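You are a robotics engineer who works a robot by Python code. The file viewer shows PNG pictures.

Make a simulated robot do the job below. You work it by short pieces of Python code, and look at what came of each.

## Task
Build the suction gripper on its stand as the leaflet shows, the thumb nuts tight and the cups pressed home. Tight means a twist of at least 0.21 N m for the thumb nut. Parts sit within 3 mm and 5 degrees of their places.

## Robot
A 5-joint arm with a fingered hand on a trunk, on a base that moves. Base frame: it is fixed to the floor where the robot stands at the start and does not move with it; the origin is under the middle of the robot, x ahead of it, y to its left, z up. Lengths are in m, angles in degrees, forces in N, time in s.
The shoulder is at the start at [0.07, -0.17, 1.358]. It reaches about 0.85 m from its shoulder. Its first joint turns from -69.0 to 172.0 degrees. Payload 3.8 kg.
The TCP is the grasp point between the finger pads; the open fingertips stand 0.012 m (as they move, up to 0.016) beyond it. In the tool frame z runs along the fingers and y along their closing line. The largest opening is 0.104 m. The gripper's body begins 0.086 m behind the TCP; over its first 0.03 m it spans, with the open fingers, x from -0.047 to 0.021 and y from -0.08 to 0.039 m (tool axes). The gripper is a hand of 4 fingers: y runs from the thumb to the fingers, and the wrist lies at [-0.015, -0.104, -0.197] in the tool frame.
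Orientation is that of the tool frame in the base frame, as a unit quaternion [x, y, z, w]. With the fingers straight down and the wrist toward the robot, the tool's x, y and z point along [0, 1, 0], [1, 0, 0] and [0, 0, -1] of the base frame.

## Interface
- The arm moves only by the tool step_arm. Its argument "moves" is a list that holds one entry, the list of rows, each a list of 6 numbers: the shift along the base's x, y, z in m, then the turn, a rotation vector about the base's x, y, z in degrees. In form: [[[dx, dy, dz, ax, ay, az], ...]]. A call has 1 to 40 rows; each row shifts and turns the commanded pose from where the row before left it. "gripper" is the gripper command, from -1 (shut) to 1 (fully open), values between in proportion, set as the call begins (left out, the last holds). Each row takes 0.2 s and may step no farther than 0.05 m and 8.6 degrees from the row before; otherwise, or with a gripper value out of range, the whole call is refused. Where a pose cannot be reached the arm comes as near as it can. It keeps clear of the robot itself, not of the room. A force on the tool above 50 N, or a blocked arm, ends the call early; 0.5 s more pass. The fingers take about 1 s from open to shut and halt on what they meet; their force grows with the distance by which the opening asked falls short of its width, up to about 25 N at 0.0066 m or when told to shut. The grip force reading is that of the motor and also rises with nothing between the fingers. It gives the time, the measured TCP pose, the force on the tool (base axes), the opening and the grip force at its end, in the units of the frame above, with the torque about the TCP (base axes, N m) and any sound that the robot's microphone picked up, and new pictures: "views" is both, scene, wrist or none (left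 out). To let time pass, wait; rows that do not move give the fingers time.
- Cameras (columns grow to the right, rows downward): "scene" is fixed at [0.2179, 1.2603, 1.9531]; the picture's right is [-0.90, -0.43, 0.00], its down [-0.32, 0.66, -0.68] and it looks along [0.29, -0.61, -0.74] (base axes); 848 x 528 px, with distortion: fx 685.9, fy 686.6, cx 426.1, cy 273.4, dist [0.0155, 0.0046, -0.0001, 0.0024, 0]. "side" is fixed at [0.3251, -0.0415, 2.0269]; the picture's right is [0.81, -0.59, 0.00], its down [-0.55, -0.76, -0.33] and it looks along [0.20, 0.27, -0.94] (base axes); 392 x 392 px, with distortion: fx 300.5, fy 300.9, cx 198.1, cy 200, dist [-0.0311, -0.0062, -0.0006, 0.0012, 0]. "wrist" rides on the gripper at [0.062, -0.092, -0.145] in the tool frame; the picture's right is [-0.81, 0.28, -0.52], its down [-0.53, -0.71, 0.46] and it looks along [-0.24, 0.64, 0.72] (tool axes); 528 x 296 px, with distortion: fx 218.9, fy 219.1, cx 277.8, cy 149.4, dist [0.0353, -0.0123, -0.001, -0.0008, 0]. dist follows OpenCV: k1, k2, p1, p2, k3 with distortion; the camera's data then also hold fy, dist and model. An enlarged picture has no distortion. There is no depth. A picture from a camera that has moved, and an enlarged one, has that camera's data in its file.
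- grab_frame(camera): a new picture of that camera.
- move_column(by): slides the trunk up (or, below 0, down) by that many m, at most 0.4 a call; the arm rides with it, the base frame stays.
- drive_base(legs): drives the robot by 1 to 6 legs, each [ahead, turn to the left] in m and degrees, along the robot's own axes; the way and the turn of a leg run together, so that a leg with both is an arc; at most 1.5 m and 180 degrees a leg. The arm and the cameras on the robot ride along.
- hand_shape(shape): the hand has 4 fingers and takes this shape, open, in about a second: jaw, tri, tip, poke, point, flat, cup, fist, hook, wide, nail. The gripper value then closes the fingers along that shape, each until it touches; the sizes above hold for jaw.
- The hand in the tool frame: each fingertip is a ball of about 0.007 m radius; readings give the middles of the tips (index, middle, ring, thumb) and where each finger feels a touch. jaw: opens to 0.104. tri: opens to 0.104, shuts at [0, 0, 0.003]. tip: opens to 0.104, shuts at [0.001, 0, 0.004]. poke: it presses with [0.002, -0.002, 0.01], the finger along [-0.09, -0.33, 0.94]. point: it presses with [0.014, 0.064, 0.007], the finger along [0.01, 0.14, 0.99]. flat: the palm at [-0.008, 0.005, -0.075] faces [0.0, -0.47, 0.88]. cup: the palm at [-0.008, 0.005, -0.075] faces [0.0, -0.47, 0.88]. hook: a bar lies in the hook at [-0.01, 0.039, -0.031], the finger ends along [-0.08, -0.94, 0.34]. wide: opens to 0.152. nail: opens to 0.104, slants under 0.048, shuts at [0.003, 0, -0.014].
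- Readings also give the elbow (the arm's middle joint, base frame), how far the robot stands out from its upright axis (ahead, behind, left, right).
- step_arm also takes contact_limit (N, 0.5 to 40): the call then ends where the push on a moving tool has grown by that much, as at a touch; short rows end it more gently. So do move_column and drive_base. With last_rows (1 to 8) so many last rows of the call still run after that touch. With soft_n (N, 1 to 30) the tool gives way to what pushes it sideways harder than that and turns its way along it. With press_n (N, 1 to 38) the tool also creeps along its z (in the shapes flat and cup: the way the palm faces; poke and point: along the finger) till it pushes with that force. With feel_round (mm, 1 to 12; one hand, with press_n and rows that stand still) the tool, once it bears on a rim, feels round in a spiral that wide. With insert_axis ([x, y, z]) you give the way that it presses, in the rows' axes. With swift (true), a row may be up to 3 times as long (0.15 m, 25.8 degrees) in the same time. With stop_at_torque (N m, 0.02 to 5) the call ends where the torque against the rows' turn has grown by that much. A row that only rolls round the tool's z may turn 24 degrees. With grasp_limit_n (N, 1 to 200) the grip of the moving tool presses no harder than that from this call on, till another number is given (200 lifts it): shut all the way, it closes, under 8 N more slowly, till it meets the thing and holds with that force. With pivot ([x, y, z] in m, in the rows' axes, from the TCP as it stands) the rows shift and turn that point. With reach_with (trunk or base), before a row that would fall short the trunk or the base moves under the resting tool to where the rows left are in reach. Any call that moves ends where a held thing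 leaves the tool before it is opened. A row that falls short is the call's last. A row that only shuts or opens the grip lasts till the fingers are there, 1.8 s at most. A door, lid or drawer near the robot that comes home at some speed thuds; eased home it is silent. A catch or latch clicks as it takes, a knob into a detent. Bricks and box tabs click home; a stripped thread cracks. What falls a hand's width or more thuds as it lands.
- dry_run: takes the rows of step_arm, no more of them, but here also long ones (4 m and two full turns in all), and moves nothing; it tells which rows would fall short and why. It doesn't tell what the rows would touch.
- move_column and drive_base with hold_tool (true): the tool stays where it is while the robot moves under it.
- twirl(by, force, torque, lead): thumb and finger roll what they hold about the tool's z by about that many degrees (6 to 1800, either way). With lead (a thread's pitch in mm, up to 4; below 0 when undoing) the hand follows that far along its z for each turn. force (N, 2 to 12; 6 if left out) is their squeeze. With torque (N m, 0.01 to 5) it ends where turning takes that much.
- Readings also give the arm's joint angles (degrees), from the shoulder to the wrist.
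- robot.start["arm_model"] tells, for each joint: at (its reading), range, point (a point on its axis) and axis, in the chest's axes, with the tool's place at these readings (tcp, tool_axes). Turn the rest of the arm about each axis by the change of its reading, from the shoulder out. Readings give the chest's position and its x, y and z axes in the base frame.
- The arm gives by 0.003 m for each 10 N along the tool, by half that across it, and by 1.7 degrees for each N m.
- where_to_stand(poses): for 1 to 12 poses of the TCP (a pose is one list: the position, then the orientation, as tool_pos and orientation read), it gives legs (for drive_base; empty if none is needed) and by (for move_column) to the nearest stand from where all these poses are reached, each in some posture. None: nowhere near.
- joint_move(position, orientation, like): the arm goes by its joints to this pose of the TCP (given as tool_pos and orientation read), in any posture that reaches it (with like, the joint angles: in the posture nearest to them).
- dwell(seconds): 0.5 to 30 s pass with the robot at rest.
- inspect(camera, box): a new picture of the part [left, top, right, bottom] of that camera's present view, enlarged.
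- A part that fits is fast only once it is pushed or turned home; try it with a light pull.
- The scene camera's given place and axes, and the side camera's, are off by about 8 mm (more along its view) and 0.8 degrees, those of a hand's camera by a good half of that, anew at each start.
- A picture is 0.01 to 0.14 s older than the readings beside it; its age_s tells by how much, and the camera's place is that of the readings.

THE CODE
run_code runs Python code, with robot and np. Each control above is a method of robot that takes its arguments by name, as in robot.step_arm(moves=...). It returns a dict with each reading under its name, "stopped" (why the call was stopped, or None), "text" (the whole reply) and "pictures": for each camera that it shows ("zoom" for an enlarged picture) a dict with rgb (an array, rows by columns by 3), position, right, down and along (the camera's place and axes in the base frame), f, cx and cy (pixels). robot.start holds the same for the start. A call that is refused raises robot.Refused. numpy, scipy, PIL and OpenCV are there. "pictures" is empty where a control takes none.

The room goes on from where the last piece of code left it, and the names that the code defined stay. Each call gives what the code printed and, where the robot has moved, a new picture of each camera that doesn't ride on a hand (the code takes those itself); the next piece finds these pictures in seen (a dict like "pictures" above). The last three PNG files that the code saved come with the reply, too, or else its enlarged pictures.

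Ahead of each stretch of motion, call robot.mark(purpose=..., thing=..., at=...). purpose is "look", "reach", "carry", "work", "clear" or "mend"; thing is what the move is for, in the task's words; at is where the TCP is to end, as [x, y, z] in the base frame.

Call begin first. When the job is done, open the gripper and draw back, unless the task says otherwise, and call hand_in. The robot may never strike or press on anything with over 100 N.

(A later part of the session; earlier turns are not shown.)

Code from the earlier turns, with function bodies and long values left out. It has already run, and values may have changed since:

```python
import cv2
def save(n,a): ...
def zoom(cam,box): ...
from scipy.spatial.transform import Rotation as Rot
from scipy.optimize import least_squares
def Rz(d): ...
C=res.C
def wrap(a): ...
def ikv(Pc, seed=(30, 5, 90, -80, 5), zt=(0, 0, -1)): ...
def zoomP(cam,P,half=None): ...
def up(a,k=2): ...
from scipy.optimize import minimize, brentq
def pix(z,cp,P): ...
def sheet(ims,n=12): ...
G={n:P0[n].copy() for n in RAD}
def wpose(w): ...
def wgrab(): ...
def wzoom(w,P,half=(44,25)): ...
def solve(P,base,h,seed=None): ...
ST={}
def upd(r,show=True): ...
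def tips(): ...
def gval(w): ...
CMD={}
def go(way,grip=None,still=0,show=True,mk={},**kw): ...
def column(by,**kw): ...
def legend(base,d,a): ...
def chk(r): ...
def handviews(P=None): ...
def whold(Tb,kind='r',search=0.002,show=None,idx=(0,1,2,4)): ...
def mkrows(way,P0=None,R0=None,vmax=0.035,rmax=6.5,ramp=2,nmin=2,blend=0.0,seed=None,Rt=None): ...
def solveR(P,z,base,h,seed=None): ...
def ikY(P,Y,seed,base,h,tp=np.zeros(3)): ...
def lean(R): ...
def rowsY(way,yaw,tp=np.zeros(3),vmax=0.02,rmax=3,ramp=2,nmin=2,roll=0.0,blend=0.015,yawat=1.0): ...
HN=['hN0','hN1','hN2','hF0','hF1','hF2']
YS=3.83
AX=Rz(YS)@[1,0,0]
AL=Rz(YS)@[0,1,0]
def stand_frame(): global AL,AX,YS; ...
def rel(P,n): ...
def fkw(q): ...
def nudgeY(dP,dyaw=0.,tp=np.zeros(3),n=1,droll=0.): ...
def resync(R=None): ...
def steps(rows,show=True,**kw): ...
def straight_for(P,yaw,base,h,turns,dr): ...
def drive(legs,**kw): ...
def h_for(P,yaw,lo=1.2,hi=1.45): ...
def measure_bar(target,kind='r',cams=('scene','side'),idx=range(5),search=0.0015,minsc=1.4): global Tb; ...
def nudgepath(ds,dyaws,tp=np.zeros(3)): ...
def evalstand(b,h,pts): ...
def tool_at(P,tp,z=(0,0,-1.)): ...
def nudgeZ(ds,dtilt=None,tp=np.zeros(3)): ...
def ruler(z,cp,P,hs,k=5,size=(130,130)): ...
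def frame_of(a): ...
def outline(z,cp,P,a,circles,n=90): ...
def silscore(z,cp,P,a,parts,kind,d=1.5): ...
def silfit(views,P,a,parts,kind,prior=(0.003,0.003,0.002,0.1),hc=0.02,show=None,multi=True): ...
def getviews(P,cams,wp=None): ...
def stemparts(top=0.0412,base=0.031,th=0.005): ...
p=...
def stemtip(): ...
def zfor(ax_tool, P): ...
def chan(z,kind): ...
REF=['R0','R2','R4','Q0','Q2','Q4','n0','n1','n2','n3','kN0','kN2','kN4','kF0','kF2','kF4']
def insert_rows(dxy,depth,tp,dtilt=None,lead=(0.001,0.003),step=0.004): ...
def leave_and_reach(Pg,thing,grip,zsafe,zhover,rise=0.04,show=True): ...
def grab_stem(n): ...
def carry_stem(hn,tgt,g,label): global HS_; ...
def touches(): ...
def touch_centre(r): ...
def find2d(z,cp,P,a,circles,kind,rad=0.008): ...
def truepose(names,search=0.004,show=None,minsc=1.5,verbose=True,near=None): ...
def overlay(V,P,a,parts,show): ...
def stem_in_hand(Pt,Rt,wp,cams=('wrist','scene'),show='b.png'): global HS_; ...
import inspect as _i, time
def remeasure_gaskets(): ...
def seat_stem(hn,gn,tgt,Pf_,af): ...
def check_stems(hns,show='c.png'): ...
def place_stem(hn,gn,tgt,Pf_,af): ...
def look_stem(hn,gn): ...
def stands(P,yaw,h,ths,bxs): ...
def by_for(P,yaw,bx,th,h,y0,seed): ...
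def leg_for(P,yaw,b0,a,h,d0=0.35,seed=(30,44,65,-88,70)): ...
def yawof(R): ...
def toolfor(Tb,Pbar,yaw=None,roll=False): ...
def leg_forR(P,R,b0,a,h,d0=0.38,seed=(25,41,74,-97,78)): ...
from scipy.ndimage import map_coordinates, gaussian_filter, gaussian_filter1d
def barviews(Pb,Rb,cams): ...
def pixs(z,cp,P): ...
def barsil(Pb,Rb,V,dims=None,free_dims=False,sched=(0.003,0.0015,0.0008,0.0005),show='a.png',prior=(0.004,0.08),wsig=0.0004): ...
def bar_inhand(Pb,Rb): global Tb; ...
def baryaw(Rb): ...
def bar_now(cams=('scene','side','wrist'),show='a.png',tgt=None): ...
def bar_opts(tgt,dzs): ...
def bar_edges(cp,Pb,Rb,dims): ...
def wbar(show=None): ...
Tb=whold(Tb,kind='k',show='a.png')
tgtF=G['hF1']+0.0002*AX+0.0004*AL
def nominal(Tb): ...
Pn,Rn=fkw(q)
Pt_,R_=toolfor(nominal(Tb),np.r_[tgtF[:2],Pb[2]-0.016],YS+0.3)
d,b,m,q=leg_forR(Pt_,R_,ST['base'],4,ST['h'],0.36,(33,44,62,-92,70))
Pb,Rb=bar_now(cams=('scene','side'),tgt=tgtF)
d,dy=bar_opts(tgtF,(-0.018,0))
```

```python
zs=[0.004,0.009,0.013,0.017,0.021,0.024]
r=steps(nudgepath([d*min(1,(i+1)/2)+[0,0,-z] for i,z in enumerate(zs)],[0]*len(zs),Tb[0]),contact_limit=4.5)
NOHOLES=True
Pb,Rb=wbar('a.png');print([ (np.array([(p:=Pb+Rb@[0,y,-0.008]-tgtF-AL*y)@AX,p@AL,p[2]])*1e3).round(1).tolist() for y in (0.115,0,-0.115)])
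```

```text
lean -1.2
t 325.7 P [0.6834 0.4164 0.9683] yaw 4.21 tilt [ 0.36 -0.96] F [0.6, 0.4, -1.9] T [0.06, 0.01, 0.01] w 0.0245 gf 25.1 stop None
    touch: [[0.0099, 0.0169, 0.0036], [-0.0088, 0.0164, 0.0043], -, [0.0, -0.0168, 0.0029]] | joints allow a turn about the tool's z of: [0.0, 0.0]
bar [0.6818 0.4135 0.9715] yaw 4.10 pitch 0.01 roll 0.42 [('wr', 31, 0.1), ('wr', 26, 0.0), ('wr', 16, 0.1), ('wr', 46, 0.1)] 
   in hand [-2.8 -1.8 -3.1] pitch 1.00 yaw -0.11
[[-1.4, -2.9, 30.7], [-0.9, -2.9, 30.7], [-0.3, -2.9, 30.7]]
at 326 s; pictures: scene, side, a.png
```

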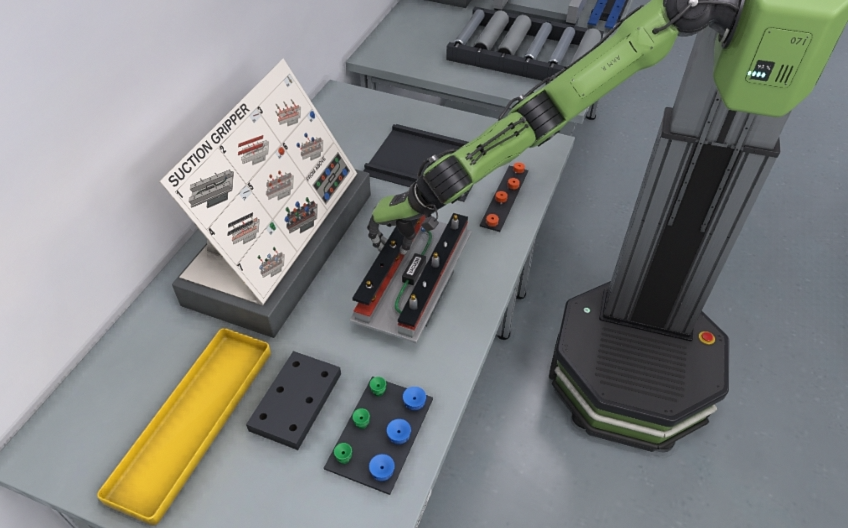

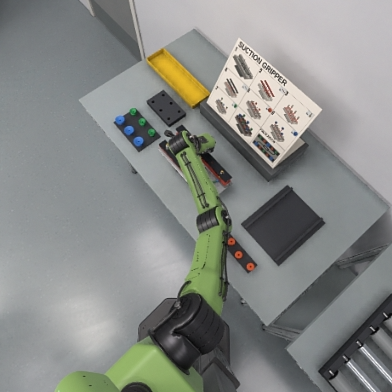

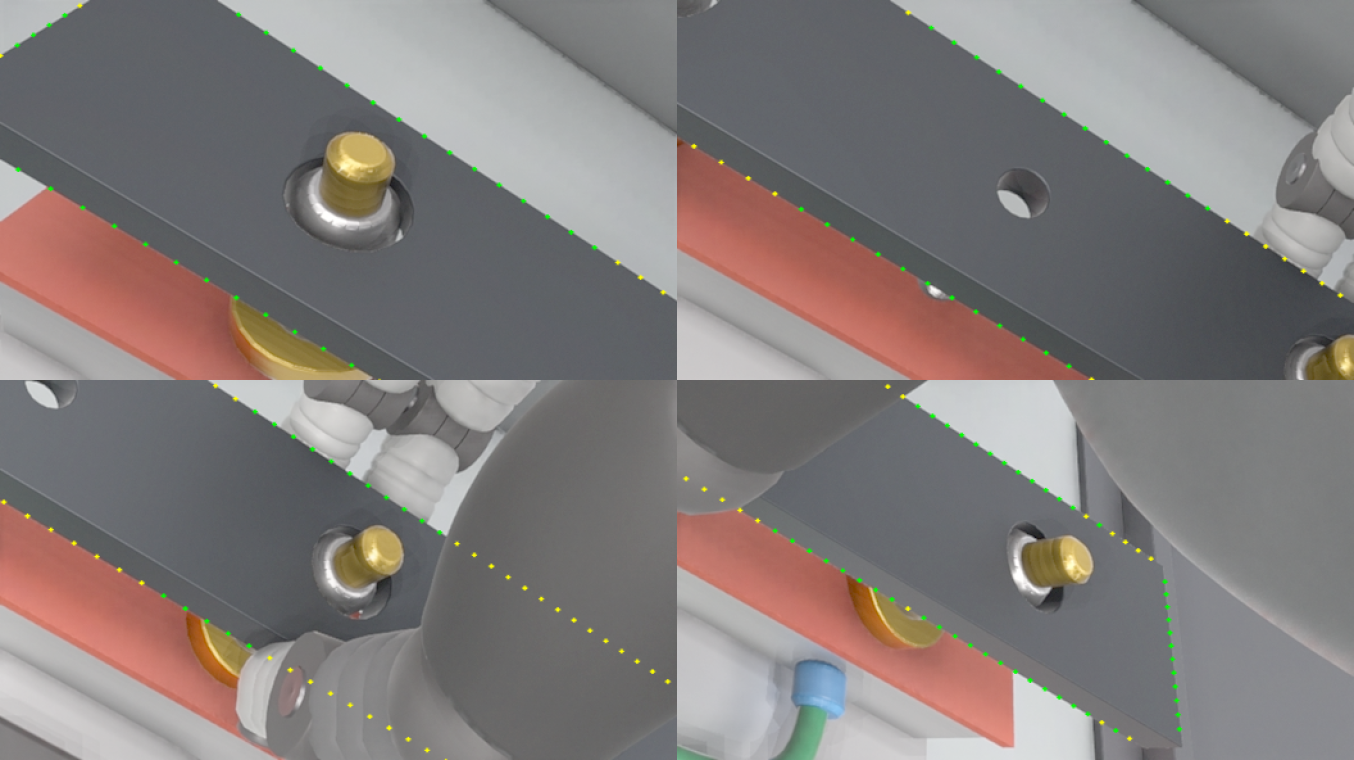

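```python
zs=[0.004,0.008,0.012,0.016,0.019,0.0215,0.0235]
r=steps(nudgepath([[0,0,-z] for z in zs],[0.8*z/0.0235 for z in zs],Tb[0]),contact_limit=5)
Pb,Rb=wbar('a.png');print([ (np.array([(p:=Pb+Rb@[0,y,-0.008]-tgtF-AL*y)@AX,p@AL,p[2]])*1e3).round(1).tolist() for y in (0.115,0,-0.115)])
```

```text
lean -0.4
t 327.4 P [0.6843 0.4149 0.9464] yaw 4.78 tilt [ 0.11 -0.73] F [-0.3, 0.2, 0.8] T [-0.02, -0.01, -0.03] w 0.0241 gf 25.8 stop None
    touch: [[0.0089, 0.0169, 0.0036], [-0.0085, 0.0152, 0.0029], -, [0.0, -0.0169, 0.0034]] | joints allow a turn about the tool's z of: [0.0, 0.0]
bar [0.6824 0.4149 0.9508] yaw 4.50 pitch 0.15 roll -0.14 [('wr', 22, 0.0), ('wr', 27, 0.1), ('wr', 12, 0.1), ('wr', 46, 0.1)] 
   in hand [ 0.1 -1.8 -4.4] pitch 0.88 yaw -0.28
[[-1.6, -1.6, 10.3], [-0.2, -1.6, 10.0], [1.2, -1.6, 9.7]]
at 327 s; pictures: scene, side, a.png
```

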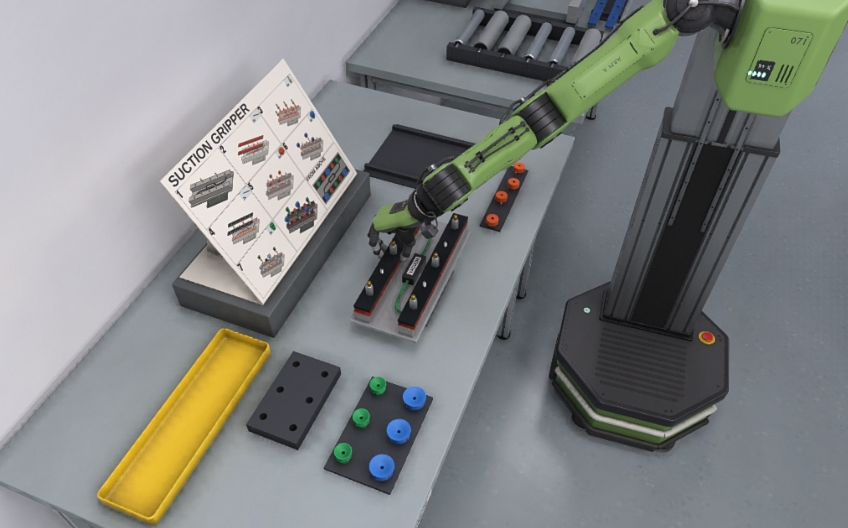

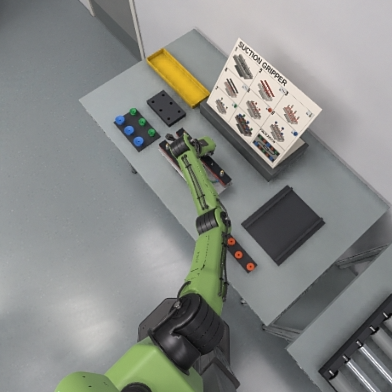

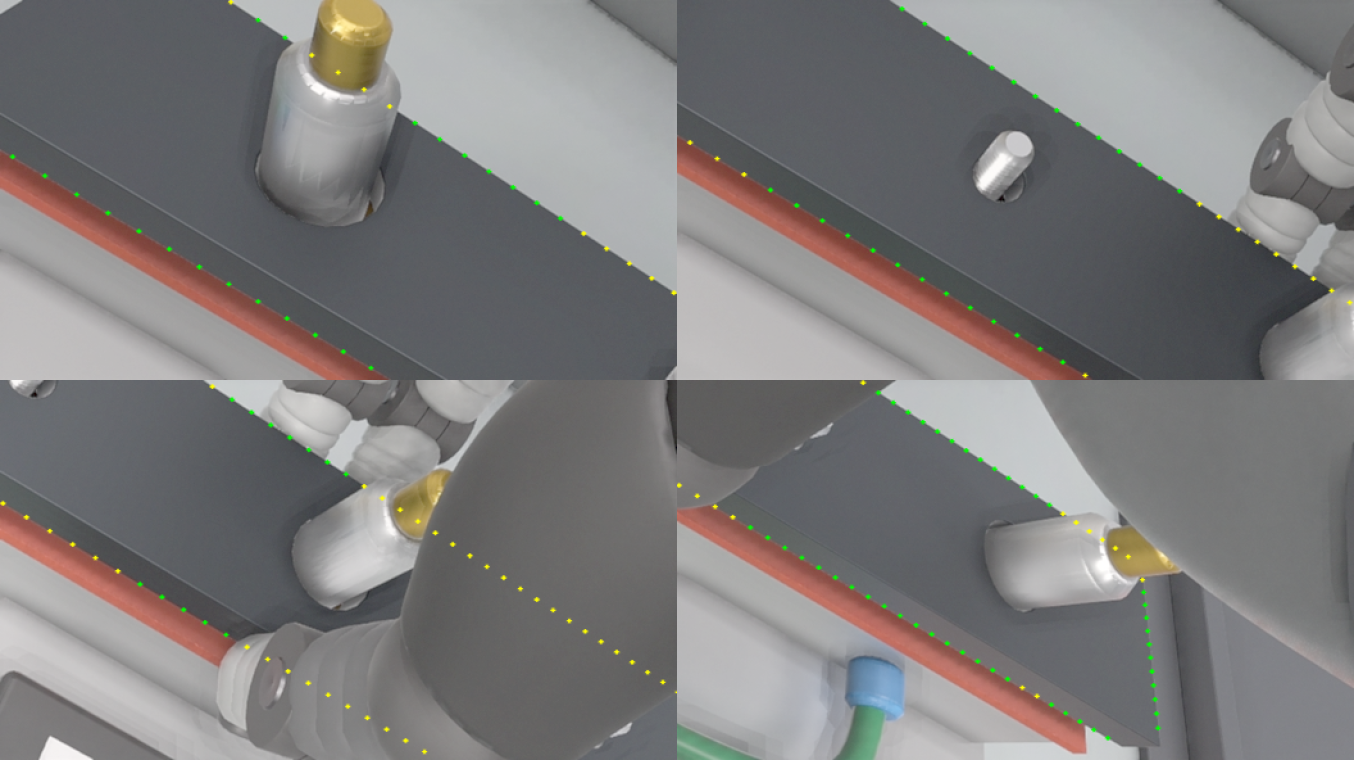

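```python
for k in ('kF0','kF2','kF4'):
    if k in REF:REF.remove(k)
print([k for k in G])
SD={'F1':G['hF1']+AL*0.0575,'F3':G['hF1']-AL*0.0575,'N1':G['hN1']+AL*0.0575,'N3':G['hN1']-AL*0.0575}
pts=[G['n0']-[0,0,.006],G['n3']-[0,0,.006],G['n3']+[0,0,.05],SD['N3']+[0,0,0.09],SD['N3']+[0,0,0.025],SD['F1']+[0,0,0.025],SD['F1']+[0,0,0.09],SD['N1']+[0,0,0.025]]
t0=time.time();res=[]
for th in (35,50,65,80):
    for bx in (0.0,0.07,0.14):
        for by in (-0.3,-0.2,-0.1,0.0,0.1):
            m,ys,ms=evalstand((bx,by,th),1.35,pts);res.append((m,th,bx,by,ys,ms))
res.sort(key=lambda r:-r[0])
for r in res[:14]:print(round(r[0]),r[1:4],r[4],r[5])
print(time.time()-t0)
z=zoom('scene',[255,130,345,215]);z2=zoomP('scene',G['n1']);save('a.png',np.hstack([cv2.resize(z['rgb'],(700,660),interpolation=cv2.INTER_CUBIC),up(z2['rgb'][40:480,250:650],1.5)]))
```

```text
['hF0', 'hF1', 'hF2', 'hN0', 'hN1', 'hN2', 'rN0', 'rN1', 'rN2', 'rN3', 'rN4', 'rF0', 'rF1', 'rF2', 'rF3', 'rF4', 'kN0', 'kN1', 'kN2', 'kN3', 'kN4', 'kF0', 'kF1', 'kF2', 'kF3', 'kF4', 'n0', 'n1', 'n2', 'n3', 'g0', 'g1', 'g2', 'b0', 'b1', 'b2', 'fF0', 'fF1', 'fF2', 'fN0', 'fN1', 'fN2', 'rN0_', 'rN1_', 'rN2_', 'rN3_', 'rN4_', 'rF0_', 'rF1_', 'rF2_', 'rF3_', 'rF4_', 'q0', 'q1', 'q2', 'q3', 'q4', 'R0', 'R1', 'R2', 'R3', 'R4', 'Q0', 'Q1', 'Q2', 'Q3', 'Q4']
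3 (35, 0.07, 0.1) [ 20. -25. -55.  47.  46.  50.  51.  61.] [30. 27.  3. 16. 16. 14. 13.  8.]
-1 (35, 0.14, 0.0) [43. 13.  7. 71. 69. 63. 65. 77.] [17. 18.  8.  2.  3.  5.  4. -1.]
-99 (35, 0.0, -0.3) [56. 40. 41. 60. 61. 59. 59. 62.] [-99.  20.  19. -99. -99. -99. -99. -99.]
-99 (35, 0.0, -0.2) [52. 27. 26. 58. 58. 55. 55. 62.] [ 13.  28.  29. -99. -99. -99. -99. -99.]
-99 (35, 0.0, -0.1) [42. 12.  9. 56. 54. 53. 53. 58.] [ 19.  39.  33.   9. -99. -99. -99. -99.]
-99 (35, 0.0, 0.0) [ 29.  -7. -14.  50.  50.  49.  49.  55.] [ 27.  39.  26.  14.  14. -99. -99. -99.]
-99 (35, 0.0, 0.1) [ 13. -38. -59.  38.  38.  42.  43.  52.] [ 38.  28.   6.  21.  21. -99.  18.  13.]
-99 (35, 0.07, -0.3) [66. 48. 49. 66. 67. 66. 60. 68.] [  4.  15.  14. -99. -99. -99. -99. -99.]
-99 (35, 0.07, -0.2) [60. 34. 34. 62. 67. 60. 60. 68.] [  8.  24.  24. -99. -99. -99. -99. -99.]
-99 (35, 0.07, -0.1) [49. 19. 16. 66. 65. 59. 56. 68.] [ 14.  31.  22.   4.   5. -99. -99. -99.]
-99 (35, 0.07, 0.0) [35.  2. -6. 60. 58. 56. 53. 66.] [ 23.  27.  18.   8.   9. -99. -99.   4.]
-99 (35, 0.14, -0.3) [77. 56. 58. 73. 71. 66. 66. 75.] [ -1.   9.   8. -99. -99. -99. -99. -99.]
-99 (35, 0.14, -0.2) [70. 41. 42. 72. 71. 66. 65. 76.] [  2.  18.  17. -99. -99. -99. -99. -99.]
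-99 (35, 0.14, -0.1) [58. 26. 25. 78. 76. 65. 65. 72.] [  8.  22.  12.  -2.  -0. -99. -99. -99.]
9.164576292037964
at 327 s; pictures: a.png
```

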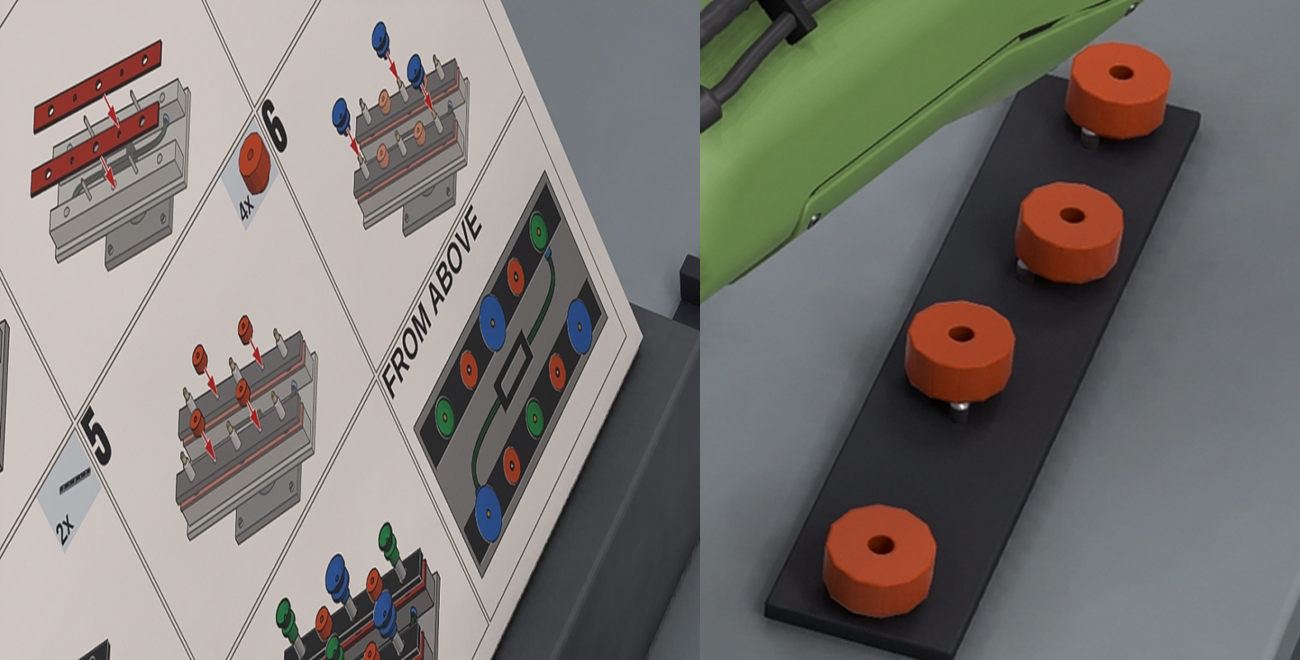

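```python
def marg(P,b,h,seed):
    Pc=Rz(b[2]).T@(np.array(P,float)-[b[0],b[1],h]);q,yaw,e,m=ikv(Pc,seed);return (m if e<1e-5 else -e*2000-2),q,wrap(yaw+b[2])
def optstand(pts,x0,xmax=0.15,verbose=True):
    seeds=[solve(P,x0[:3],x0[3])[0] for P in pts]
    def f(x):
        x=x*[.1,.1,10,.1];return -min(marg(P,x[:3],x[3],s)[0] for P,s in zip(pts,seeds))+max(0,x[0]-(xmax-0.066*x[1]))*500
    x=np.array(x0)/[.1,.1,10,.1]
    s=minimize(f,x,method='Nelder-Mead',options=dict(initial_simplex=np.vstack([x,x+np.eye(4)*0.3]),maxfev=250,xatol=.02,fatol=.1));x=s.x*[.1,.1,10,.1]
    r=[marg(P,x[:3],x[3],sd) for P,sd in zip(pts,seeds)]
    print(x.round(3),'m',[round(k[0]) for k in r],'yaw',[round(k[2]) for k in r]);return x
for x0 in ([0.07,0.08,35,1.35],[0.07,0.18,15,1.33],[0.08,0.0,48,1.35],[0.05,0.26,0,1.32]):
    optstand(pts,x0)
```

```text
[ 0.036  0.283 44.712  1.559] m [48, 34, 33, 46, 43, 36, 37, 33] yaw [10, -13, -30, 13, 17, 23, 21, 30]
[-0.107  0.389 24.254  1.366] m [48, 28, 39, 29, 39, 28, 30, 28] yaw [-35, -67, -79, -5, -3, 13, 13, 15]
[ 0.08  -0.001 51.281  1.405] m [40, 23, 21, 26, 26, 21, 24, 19] yaw [31, 26, -5, 46, 47, 49, 49, 58]
[-0.103  0.371 27.108  1.377] m [48, 29, 37, 30, 41, 30, 32, 30] yaw [-34, -73, -87, -5, -3, 14, 13, 16]
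at 327 s; pictures: none, as the robot has not moved
```

```python
cpts=[G['b0']-[0,0,.015],G['g0']-[0,0,.015],G['b2']-[0,0,.015],G['b0']+[0,0,.1],G['hN2']+[0,0,.06],G['hF2']+[0,0,.06],G['hF2']+[0,0,.12],G['hF0']+[0,0,.06],G['hN0']+[0,0,.12]]
def ev(pts,b,h):
    r=[solve(P,b,h) for P in pts];return [round(k[2]) for k in r],[round(k[1]) for k in r]
for b,h in(((-0.1,0.38,25),1.37),((-0.05,0.38,25),1.37),((-0.05,0.38,32),1.39),((-0.03,0.36,35),1.42),((-0.02,0.40,25),1.40)):
    print(b,h,ev(pts,b,h))
    for th in(50,58,66):print('     cups',th,ev(cpts,(b[0],b[1],th),h))
print(solve(G['n3'],(-0.05,0.38,25),1.37))
```

```text
(-0.1, 0.38, 25) 1.37 ([48, 32, 38, 29, 39, 30, 30, 28], [-34, -71, -83, -5, -2, 14, 13, 16])
     cups 50 ([25, -99, 35, 26, -99, 23, 14, 40, 15], [46, 41, 30, 45, -81, -62, -65, -5, -9])
     cups 58 ([33, -99, 44, 35, -99, 21, 10, 32, 4], [41, 38, 23, 38, -107, -86, -90, -21, -32])
     cups 66 ([41, -99, 47, 39, -99, 8, 16, 22, -99], [34, 33, 13, 29, -68, -94, -101, -45, -100])
(-0.05, 0.38, 25) 1.37 ([42, 36, 21, 23, 35, 29, 29, 27], [-35, -97, -114, -4, -1, 15, 15, 19])
     cups 50 ([23, -99, 33, 23, -99, 6, -3, 32, 10], [50, 45, 35, 51, -76, -88, -90, -6, -7])
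     cups 58 ([31, 29, 41, 32, -99, -99, -99, 22, -3], [45, 40, 29, 44, -98, -122, -129, -24, -31])
     cups 66 ([39, 42, 46, 35, -99, -99, -99, 7, -99], [39, 33, 21, 35, -51, -77, -87, -60, -92])
(-0.05, 0.38, 32) 1.39 ([37, -99, -99, 22, 35, 36, 37, 35], [-51, -125, -128, -13, -9, 10, 8, 13])
     cups 50 ([23, -99, 32, 23, -99, 9, -1, 35, 13], [50, 45, 35, 51, -73, -85, -91, -4, -5])
     cups 58 ([30, -99, 41, 31, -99, -99, 3, 26, 0], [46, 41, 30, 44, -98, -116, -125, -22, -30])
     cups 66 ([38, 36, 50, 39, -99, -99, -99, 11, -99], [40, 34, 23, 36, -47, -74, -83, -58, -90])
(-0.03, 0.36, 35) 1.42 ([45, -99, -99, 25, 39, 37, 38, 35], [-41, -106, -79, -11, -5, 11, 10, 16])
     cups 50 ([20, -99, 29, 20, -99, 10, -2, 41, 20], [54, 48, 40, 55, -54, -82, -95, 2, 3])
     cups 58 ([28, -99, 37, 29, -99, -99, -99, 32, 9], [50, 45, 36, 49, -83, -96, -109, -13, -16])
     cups 66 ([35, -99, 46, 38, -99, -99, -99, 17, -99], [45, 40, 31, 42, -28, -60, -70, -44, -77])
(-0.02, 0.4, 25) 1.4 ([48, 27, 22, 25, 38, 30, 30, 28], [-35, -106, -126, -6, -3, 14, 13, 18])
     cups 50 ([22, 23, 32, 22, -99, -99, -99, 31, 11], [52, 45, 37, 52, -77, -82, -91, -7, -8])
     cups 58 ([30, 33, 41, 31, -99, -99, -99, 20, -5], [47, 41, 32, 45, -44, -111, -118, -29, -36])
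     cups 66 ([38, 41, 49, 37, -99, -99, -99, -99, -99], [42, 35, 26, 37, -36, -69, -79, -97, -43])
(array([ 26.9361,  41.7029,  39.7039, -81.1861,  99.7003]), np.float64(-99.06417657009874), np.float64(33.8139198177748), array([ 0.3863, -0.6479, -0.4957]))
at 327 s; pictures: none, as the robot has not moved
```

```python
robot.mark(purpose='clear',thing='second black bar',at=[CMD['P'][0],CMD['P'][1],1.02])
chk(steps([[0]*6],gripper=gval(0.047)))
chk(go([np.r_[CMD['P'][:2],1.005]],mk=dict(vmax=.03)))
robot.mark(purpose='reach',thing='first thumb nut',at=(G['n0']-[0,0,0.003]).tolist())
chk(column(1.37-ST['h']))
def plan3(b0,bt,d1=0.1):
    def f(x):
        b=legend(legend(b0,d1,x[0]),x[1],0);return [b[0]-bt[0],b[1]-bt[1]]
    x=least_squares(f,[15,0.5],x_scale=[10,.1]).x
    return [[d1,x[0]],[x[1],0],[0,bt[2]-b0[2]-x[0]]]
legs=plan3(ST['base'],(-0.09,0.385,25));print(legs)
chk(drive(legs))
print(ev(pts,ST['base'],ST['h']))
```

```text
t 328.7 P [0.6843 0.4154 0.9448] yaw 4.78 tilt [ 0.11 -0.73] F [0.2, -0.1, -0.3] T [0.01, 0.01, 0.01] w 0.0475 gf 0.1 stop None
    mean force: [-0.05, 0.2, 0.69] | joints allow a turn about the tool's z of: [0.0, 0.0]
t 329.9 P [0.6835 0.4163 1.0042] yaw 0.49 tilt [0.16 0.16] F [0.0, -0.6, 0.7] T [0.01, 0.04, 0.0] w 0.0476 gf 0.1 stop None
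    joints allow a turn about the tool's z of: [0.0, 0.0]
    aim [0.6837 0.4167 1.005 ] yaw 0.48 err [-0.2 -0.4 -0.8] rows 4 margin 19
t 330.8 P [0.6824 0.417  1.0456] yaw 0.65 tilt [-0.    0.16] F [0.2, 0.3, 1.1] T [-0.01, 0.03, -0.02] w 0.0476 gf 0.1 stop None
    h 1.3695 cmd-read [ 0.6 -0.1 -0.8]
[[0.1, np.float64(16.071315569258218)], [np.float64(0.4981811557402424), 0], [0, np.float64(-89.600097930234)]]
t 338.5 P [0.6291 0.0386 1.0459] yaw -71.70 tilt [-0.02  0.11] F [0.1, -0.6, -0.8] T [-0.03, 0.04, 0.01] w 0.0476 gf 0.0 stop None
    base [-0.0877  0.3743 26.2371] 1.3677 cmd-read [-0.4 -1.1 -1.6]
([45, 35, 31, 26, 38, 30, 31, 29], [-36, -80, -94, -5, -3, 14, 13, 16])
at 339 s; pictures: scene, side
```

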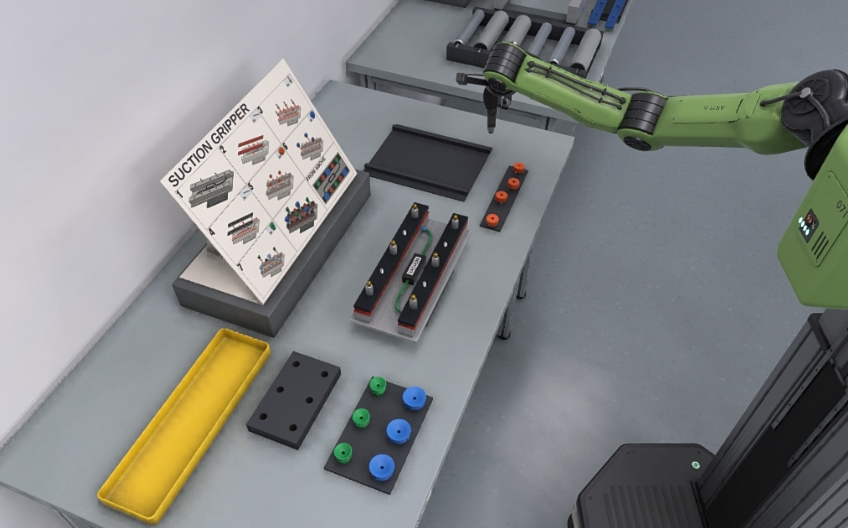

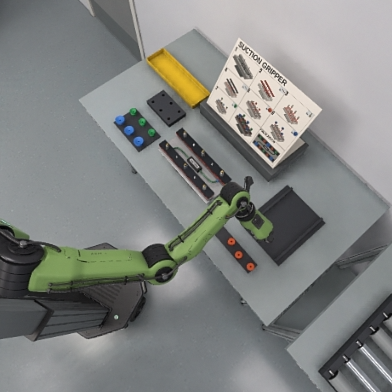

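```python
ims=[]
def cropP(z,cp,P,half,out=300):
    c=pix(z,cp,P);k=out/2/(half*z['f']/np.linalg.norm(P-cp[0]));M=np.array([[k,0,out/2-k*c[0]],[0,k,out/2-k*c[1]]]);return cv2.warpAffine(z['rgb'],M,(out,out),flags=cv2.INTER_CUBIC),M
for cam in('scene','side'):
    for k in SD:
        P=SD[k]+[0,0,0.0248];z=zoomP(cam,P);im,M=cropP(z,C[cam],P,0.012)
        for p in pix(z,C[cam],P+np.c_[np.cos(np.arange(16)*np.pi/8),np.sin(np.arange(16)*np.pi/8),np.zeros(16)]*0.0022)@M[:,:2].T+M[:,2]:cv2.circle(im,(int(p[0]*16),int(p[1]*16)),16,(255,0,0),-1,cv2.LINE_AA,4)
        ims.append(im)
save('a.png',sheet(ims,4))
w=wgrab();z=wzoom(w,G['n1'],(60,34));z2=wzoom(w,G['n0'],(44,25));save('b.png',np.vstack([up(k['rgb'],2) for k in(z,z2) if k is not None]))
```

```text
at 339 s; pictures: a.png, b.png
```

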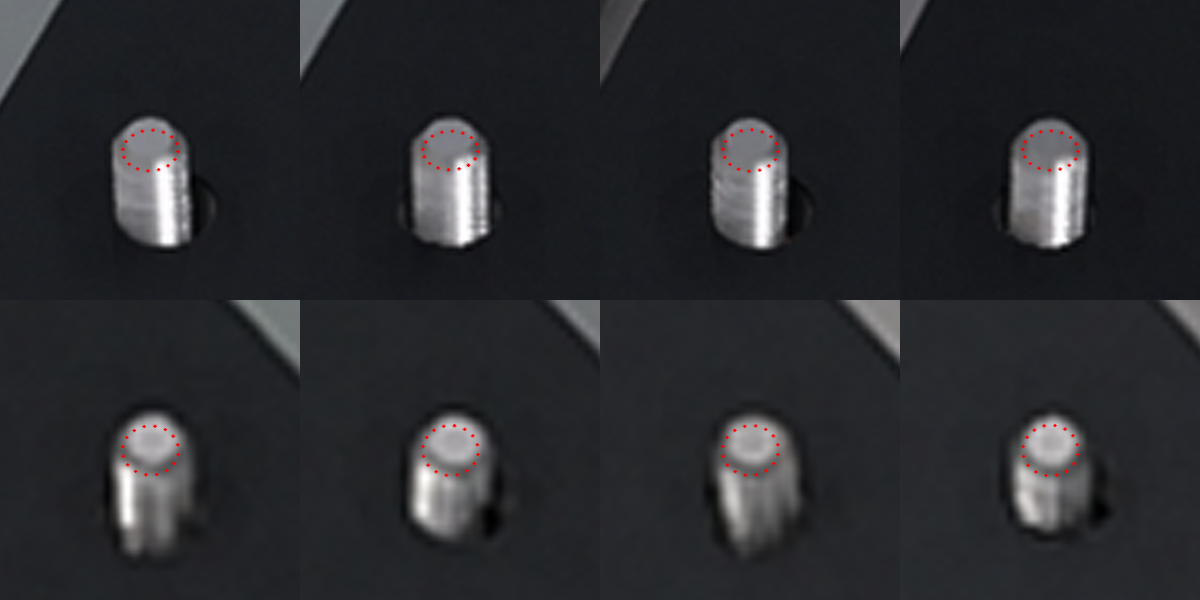

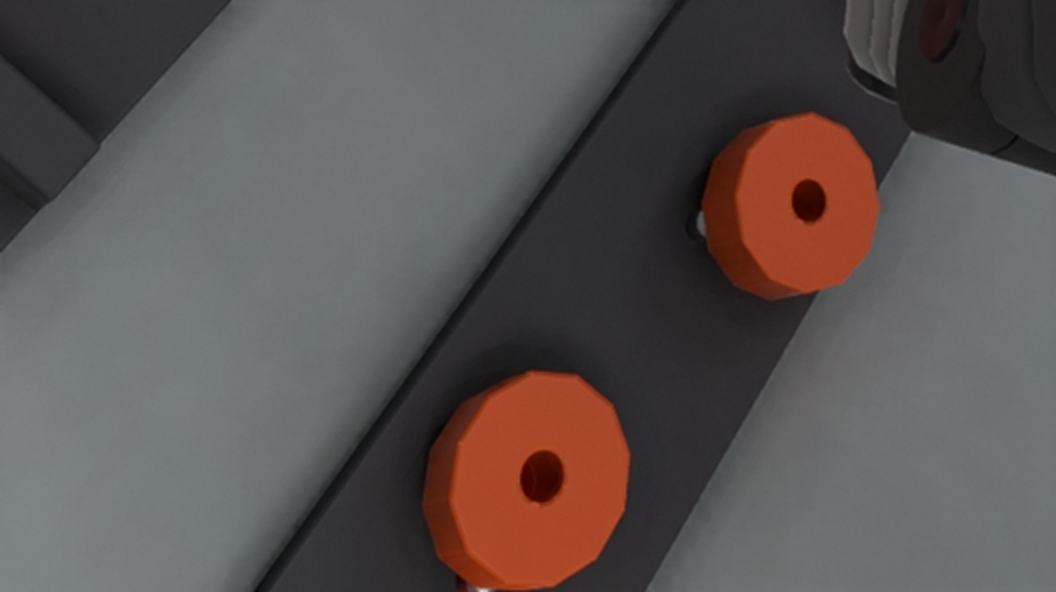

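```python
ims=[]
w=wgrab()
for n in('n0','n1','n2','n3'):
    for cam in('scene','side','wrist'):
        z=wzoom(w,G[n]) if cam=='wrist' else zoomP(cam,G[n])
        if z is None: ims.append(np.zeros((300,300,3),np.uint8));continue
        cp=wpose(z) if cam=='wrist' else C[cam]
        im,M=cropP(z,cp,G[n]-[0,0,0.007],0.026);im=(np.sqrt(im/255.)*255).astype(np.uint8)
        for p in outline(z,cp,G[n],[0,0,1.],[(0.0143,0),(0.0143,-0.012)],40)[0]@M[:,:2].T+M[:,2]:cv2.circle(im,(int(p[0]*16),int(p[1]*16)),16,(0,255,255),-1,cv2.LINE_AA,4)
        ims.append(im)
save('a.png',sheet(ims,6))
for n in('n0','n1','n2'):
    V=getviews(G[n],('scene','side'))
    def f(x):return -sum(silscore(z,cp,G[n]+[x[0]*1e-3,x[1]*1e-3,0],[0,0,1.],[[(x[2]*1e-3,x[4]*1e-3),(x[2]*1e-3,-x[3]*1e-3)]],'orange',1.5) for z,cp in V)
    x0=np.array([0,0,14.3,12,0.]);s=minimize(f,x0,method='Nelder-Mead',options=dict(initial_simplex=np.vstack([x0,x0+np.eye(5)*.5])));print(n,s.x.round(2),s.fun)
```

```text
n0 [-0.58  1.65 13.88  9.46  2.64] -0.6060503547097681
n1 [ 0.1   0.11 14.25 11.72 -0.64] -1.3146058643760203
n2 [ 0.3   0.07 14.19 12.05 -0.35] -1.2489977494168127
at 339 s; pictures: a.png
```

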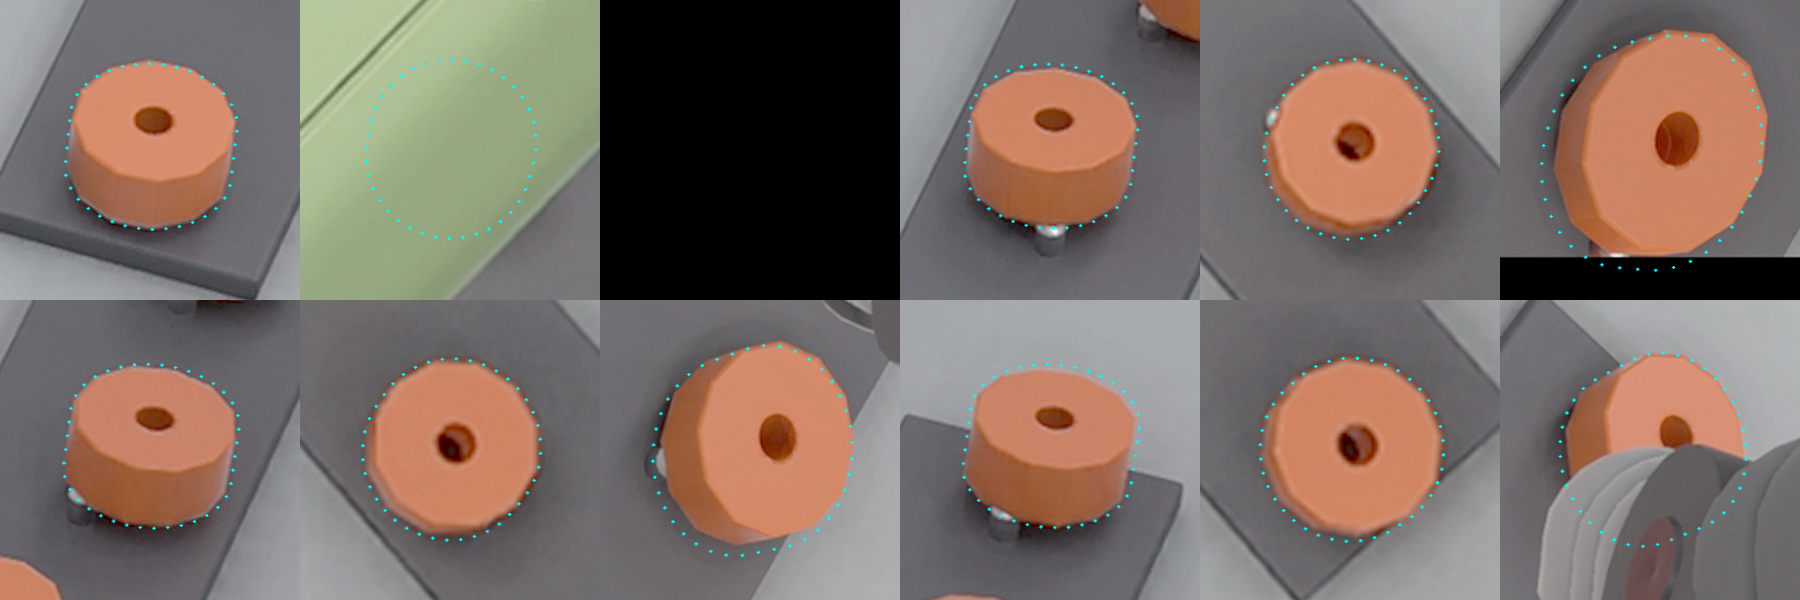

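```python
def ringv(prof,n=36,ph=0.):
    a=np.arange(n)*2*np.pi/n+ph;return np.vstack([np.c_[r*np.cos(a),r*np.sin(a),np.full(n,h)] for r,h in prof])
def chan2(z,kind):
    if kind in('brass','orange','blue','green'):return chan(z,kind)
    key='_l'
    if key not in z:z[key]=np.log(gaussian_filter(z['rgb'].astype(float).max(2),0.8)+12)*0.35
    return z[key] if kind=='light' else -z[key]
# a model is a list of (vertices, channel, least step, keep): the outline of each is the hull of its vertices
MOD={'barb':[(ringv([(0.004,-0.0092),(0.004,-0.0014),(0.0027,0)]),'brass',0.07,None)],
     'stud':[(ringv([(0.003,-0.0075),(0.003,-0.0009),(0.0021,0)]),'light',0.12,lambda p:p[:,2]>-0.0068)],
     'nut':[(ringv([(0.01415,0),(0.01415,-0.012)],12),'orange',0.09,None),(ringv([(0.00335,0)]),'dark',0.06,None)]}
def hull_samples(z,cp,P,R,verts,n):
    u=pix(z,cp,P+verts@R.T);ih=cv2.convexHull(u.astype(np.float32),returnPoints=False)[:,0];ih=np.r_[ih,ih[0]]
    s=np.r_[0,np.cumsum(np.linalg.norm(np.diff(u[ih],axis=0),axis=1))];t=(np.arange(n)+.5)/n*s[-1];k=np.clip(np.searchsorted(s,t)-1,0,len(ih)-2);fr=((t-s[k])/(s[k+1]-s[k]))[:,None]
    p=verts[ih[k]]*(1-fr)+verts[ih[k+1]]*fr;d=u[ih[k+1]]-u[ih[k]];d/=np.linalg.norm(d,axis=1)[:,None];N=np.c_[d[:,1],-d[:,0]]
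    uu=pix(z,cp,P+p@R.T);N*=np.sign(((uu-u.mean(0))*N).sum(1))[:,None];return p,uu,N,s[-1]
def edge_obs(z,cp,P,R,model,srch):
    out=[];sc=z['f']/np.linalg.norm(P-cp[0])
    for verts,kind,mins,keep in model:
        size=np.ptp(verts,axis=0).max();p,u,N,L=hull_samples(z,cp,P,R,verts,int(np.clip(size*2600,24,70)));g=chan2(z,kind);H,W=g.shape
        s=np.linspace(-1,1,41);rr=max(min(srch,size*0.45)*sc,2.5);X=u[:,None]+N[:,None]*(s*rr)[None,:,None];dd=max(1.8,0.00025*sc)*N[:,None]
        smp=lambda X:map_coordinates(g,[X[...,1],X[...,0]],order=1,mode='nearest')
        gr=smp(X-dd)-smp(X+dd);k=np.argmax(gr*(1-0.3*s**2),1);i=np.arange(len(u));kk=np.clip(k,1,39)
        off=np.clip(0.5*(gr[i,kk-1]-gr[i,kk+1])/np.minimum(gr[i,kk-1]-2*gr[i,kk]+gr[i,kk+1],-1e-9),-1,1);e=u+N*((s[kk]+off*0.05)*rr)[:,None]
        ok=(k>0)&(k<40)&(gr[i,k]>mins)&(e.min(1)>4)&(e[:,0]<W-5)&(e[:,1]<H-5)
        if keep:ok&=keep(p)
        if kind=='dark':ok&=map_coordinates(chan(z,'orange'),(e+N*dd[:,0].max()*2).T[::-1],order=1,mode='nearest')>0.2
        out.append((p,u,N,e,ok))
    return [np.concatenate(k) for k in zip(*out)],sc
def mfit(objs,cams,sched=(0.0025,0.0012,0.0006,0.0004),show='a.png',wprior=(0.0012,0.0015),per=6,quiet=False,reuse=False):
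    """objs: dicts with name, model, P, R, and for a free one prior=(position, tilt, spin); the wrist camera's own pose is fitted too"""
    if not reuse:
        w=wgrab() if 'wrist' in cams else None;V=[];cache={}
        for o in objs:
            for cam in o.get('cams',cams):
                if cam not in cams or(cam!='wrist' and 'prior' not in o):continue
                Pc=o['P']+o['R']@o.get('c',np.zeros(3))
                z=wzoom(w,Pc,(52,29) if 'prior' in o else (44,25)) if cam=='wrist' else zoomP(cam,Pc)
                if z is not None:V.append(dict(o=o,cam=cam,z=z))
        mfit.V=V;mfit.w=w
    V=mfit.V;w=mfit.w;free=[o for o in objs if 'prior' in o];xw=np.zeros(6)
    for o in free:o['P0']=o['P'].copy();o['R0']=o['R'].copy();o['x']=np.zeros(6)
    def cpose(v,xw):
        if v['cam']!='wrist':return C[v['cam']]
        cp=v.setdefault('cp0',wpose(v['z']));D=Rot.from_rotvec(xw[3:]).as_matrix();return ST['P']+xw[:3]+D@(cp[0]-ST['P']),D@cp[1]
    def opose(o,x):
        return (o['P0']+x[:3],o['R0']@Rot.from_rotvec(np.r_[x[3:5],0]).as_matrix()@Rz(np.degrees(x[5]))) if 'prior' in o else (o['P'],o['R'])
    x=np.zeros(6+6*len(free));idx={id(o):6+6*i for i,o in enumerate(free)}
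    xo=lambda o,x:x[idx[id(o)]:idx[id(o)]+6] if id(o) in idx else None
    for srch in sched:
        for v in V:
            P,R=opose(v['o'],xo(v['o'],x));v['obs'],v['sc']=edge_obs(v['z'],cpose(v,x[:6]),P,R,MOD[v['o']['model']],srch)
            v['use']=v['obs'][4].sum()>=v['o'].get('least',9)
        def f(x):
            out=[x[:3]/wprior[0],x[3:6]/wprior[1]]
            for o in free:
                k=xo(o,x);out+=[k[:3]/np.array(o['prior'][0]),k[3:5]/o['prior'][1],k[5:]/o['prior'][2]]
            for v in V:
                if not v['use']:continue
                P,R=opose(v['o'],xo(v['o'],x));p,u,N,e,ok=v['obs']
                d=((pix(v['z'],cpose(v,x[:6]),P+p[ok]@R.T)-e[ok])*N[ok]).sum(1)/v['sc'];v['res']=d
                sg=0.0003+(0.002*np.linalg.norm(P-ST['P']) if v['cam']=='wrist' else 0);cs=max(0.00022,srch/3)
                out.append(np.sign(d)*np.sqrt(np.log1p((d/cs)**2))*cs/sg)
            return np.concatenate(out)
        x=least_squares(f,x,x_scale=1e-3,max_nfev=25).x
    f(x);ims=[]
    for o in free:o['P'],o['R']=opose(o,xo(o,x))
    for v in V:
        cp=cpose(v,x[:6]);o=v['o'];p,u,N,e,ok=v['obs'];size=max(np.ptp(m[0],axis=0).max() for m in MOD[o['model']])
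        im,M=cropP(v['z'],cp,o['P']+o['R']@p.mean(0),size*0.85,280);im=(np.sqrt(im/255.)*255).astype(np.uint8)
        for q,k in zip(pix(v['z'],cp,o['P']+p@o['R'].T)@M[:,:2].T+M[:,2],ok):cv2.circle(im,(int(q[0]*16),int(q[1]*16)),20,(0,255,0) if k and v['use'] else (255,0,255),-1,cv2.LINE_AA,4)
        cv2.putText(im,'%s %s %d %.2f'%(o['name'],v['cam'][:2],ok.sum(),np.median(np.abs(v['res']))*1e3 if v['use'] else -1),(2,14),0,.5,(0,255,255));ims.append(im)
    if show:save(show,sheet(ims,per))
    Pt=ST['P']+x[:3];Rt=Rot.from_rotvec(x[3:6]).as_matrix()@ST['R']
    if 'wrist' in cams and not quiet:print('   true-read',(x[:3]*1e3).round(1),np.degrees(x[3:6]).round(2),'true-cmd',((Pt-CMD['P'])*1e3).round(1))
    return Pt,Rt
I3=np.eye(3);OB={}
for k in HN:OB[k]=dict(name=k,model='barb',P=G[k]+[0,0,0.0493],R=I3,prior=(0.002,1e-4,1e-4))
for k in SD:OB[k]=dict(name=k,model='stud',P=SD[k]+[0,0,0.0255],R=I3,prior=(0.002,1e-4,1e-4))
for k in OB:
    mfit([OB[k]],('scene','side'),show=None,sched=(0.0012,0.0006,0.0004));o=OB[k];d=o['P']-(G[k] if k in G else SD[k]);print(k,(np.array([d@AX,d@AL,d[2]])*1e3).round(2),[(int(v['obs'][4].sum()),round(float(np.median(v['res'])*1e3),2)) for v in mfit.V if v['use']])
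def spin0(o,cam):
    z=zoomP(cam,o['P']) if cam!='wrist' else wzoom(wgrab(),o['P']);cp=C[cam] if cam!='wrist' else wpose(z);best=None
    for a in np.arange(0,30,3.):
        (p,u,N,e,ok),sc=edge_obs(z,cp,o['P'],o['R']@Rz(a),MOD['nut'][:1],0.0025)
        if ok.sum()<12:continue
        d=((e-u)*N).sum(1)[ok]/sc;A=np.c_[N[ok],np.ones(ok.sum())];d=d-A@np.linalg.lstsq(A,d,rcond=None)[0];s=np.mean(np.minimum(np.abs(d),0.0004))
        if best is None or s<best[0]:best=(s,a)
    if best:o['R']=o['R']@Rz(best[1])
for k in('n0','n1','n2','n3'):
    OB[k]=dict(name=k,model='nut',P=G[k].copy(),R=I3,prior=((0.002,0.002,0.0003),0.002,0.2));spin0(OB[k],'scene')
mfit([OB[k] for k in('n0','n1','n2','n3')],('scene','side','wrist'))
for k in('n0','n1','n2','n3'):print(k,((OB[k]['P']-G[k])*1e3).round(2))
print([(v['o']['name'],v['cam'],round(float(np.median(v['res'])*1e3),2)) for v in mfit.V if v['use']])
```

```text
hN0 [-0.49 -0.09 49.66] [(24, 0.13), (24, 0.31)]
hN1 [-0.29 -0.22 49.43] [(24, 0.11), (24, 0.18)]
hN2 [ 0.45 -0.27 49.37] [(24, 0.06), (24, 0.22)]
hF0 [-0.47  0.4  49.65] [(24, 0.15), (24, 0.27)]
hF1 [ 0.02  0.02 49.5 ] [(24, 0.08), (24, 0.23)]
hF2 [ 0.53 -0.03 49.4 ] [(24, 0.04), (24, 0.22)]
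F1 [ 0.06 -0.   25.94] [(16, -0.01), (14, 0.07)]
F3 [ 0.09 -0.14 25.84] [(16, -0.03), (15, 0.06)]
N1 [ 0.18 -0.21 25.53] [(16, 0.01), (15, 0.06)]
N3 [ 0.06 -0.23 25.66] [(16, -0.03), (14, 0.14)]
   true-read [0.6 2.2 1.1] [ 0.   -0.01  0.  ] true-cmd [1.  3.2 2.7]
n0 [ 0.2  -0.72  0.03]
n1 [ 0.02  0.18 -0.15]
n2 [ 0.38  0.28 -0.04]
n3 [ 0.34  0.29 -0.36]
[('n0', 'scene', -0.07), ('n1', 'scene', 0.12), ('n1', 'side', -0.17), ('n1', 'wrist', -0.04), ('n2', 'scene', 0.07), ('n2', 'side', -0.22), ('n2', 'wrist', 0.07), ('n3', 'scene', 0.2), ('n3', 'side', -0.11), ('n3', 'wrist', 0.22)]
at 339 s; pictures: a.png
```

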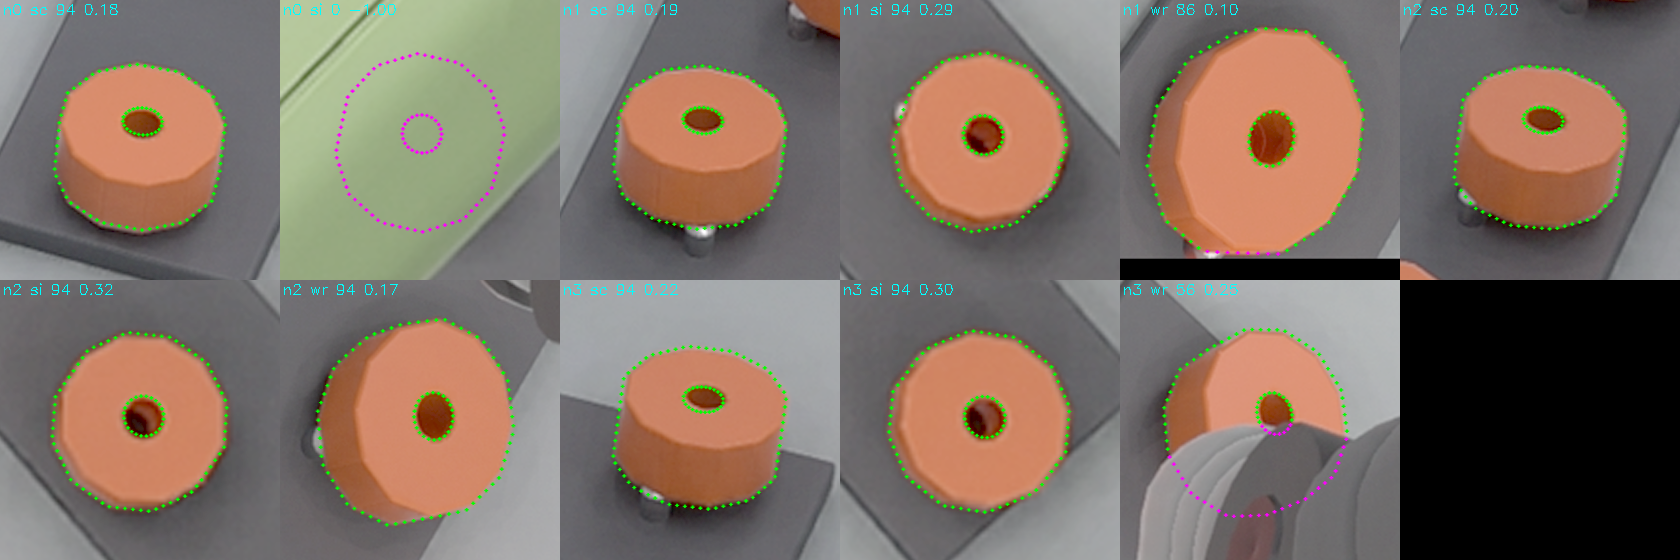

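```python
for k in OB:OB[k].pop('prior',None)
for k in SD:OB[k]['P']=np.r_[OB[k]['P'][:2],G['hN1'][2]+0.0257]
NUTS=['n0','n1','n2','n3']
chk(upd(robot.hand_shape(shape='tip')));print(ST['fingertips'])
TPN=np.array([0.001,0,-0.002])
Pg=tool_at(OB['n0']['P'],TPN);P=CMD['P']
chk(go([np.r_[(P*0.25+Pg*0.75)[:2],0.96],Pg+[0,0,0.045],Pg+[0,0,0.018]],grip=0.042,mk=dict(vmax=.04,rmax=7.5,blend=.03)))
print(ST['fingertips'])
Pt,Rt=mfit([OB[k] for k in NUTS],('wrist',));g=(OB['n0']['P']-Pt)@Rt;print('nut in tool',(g*1e3).round(1))
save('b.png',handviews())
```

```text
t 339.4 P [0.6292 0.0386 1.046 ] yaw -71.70 tilt [-0.02  0.11] F [-0.2, -0.1, -0.3] T [-0.01, 0.01, 0.01] w 0.098 gf 0.1 stop None
[[0.0007, 0.0577, 0.0028], [-0.0093, -0.0046, -0.0419], [-0.0247, -0.0073, -0.0545], [-0.0002, -0.0588, 0.0022]]
t 341.7 P [0.5635 0.158  0.8901] yaw -39.07 tilt [-0.21 -0.1 ] F [-0.4, -0.1, 0.2] T [-0.03, 0.0, 0.0] w 0.0413 gf 0.1 stop None
    joints allow a turn about the tool's z of: [0.0, 0.0]
    aim [0.5632 0.1577 0.8903] yaw -39.33 err [ 0.3  0.3 -0.2] rows 8 margin 17
[[-0.0002, 0.0275, 0.0041], [-0.0086, -0.003, -0.0468], [-0.0249, -0.0066, -0.0552], [-0.0002, -0.0287, 0.0033]]
   true-read [-0.6  1.3  1.4] [0.02 0.   0.  ] true-cmd [-0.3  1.6  1.1]
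nut in tool [ 0.   1.3 17.1]
at 342 s; pictures: scene, side, a.png, b.png
```

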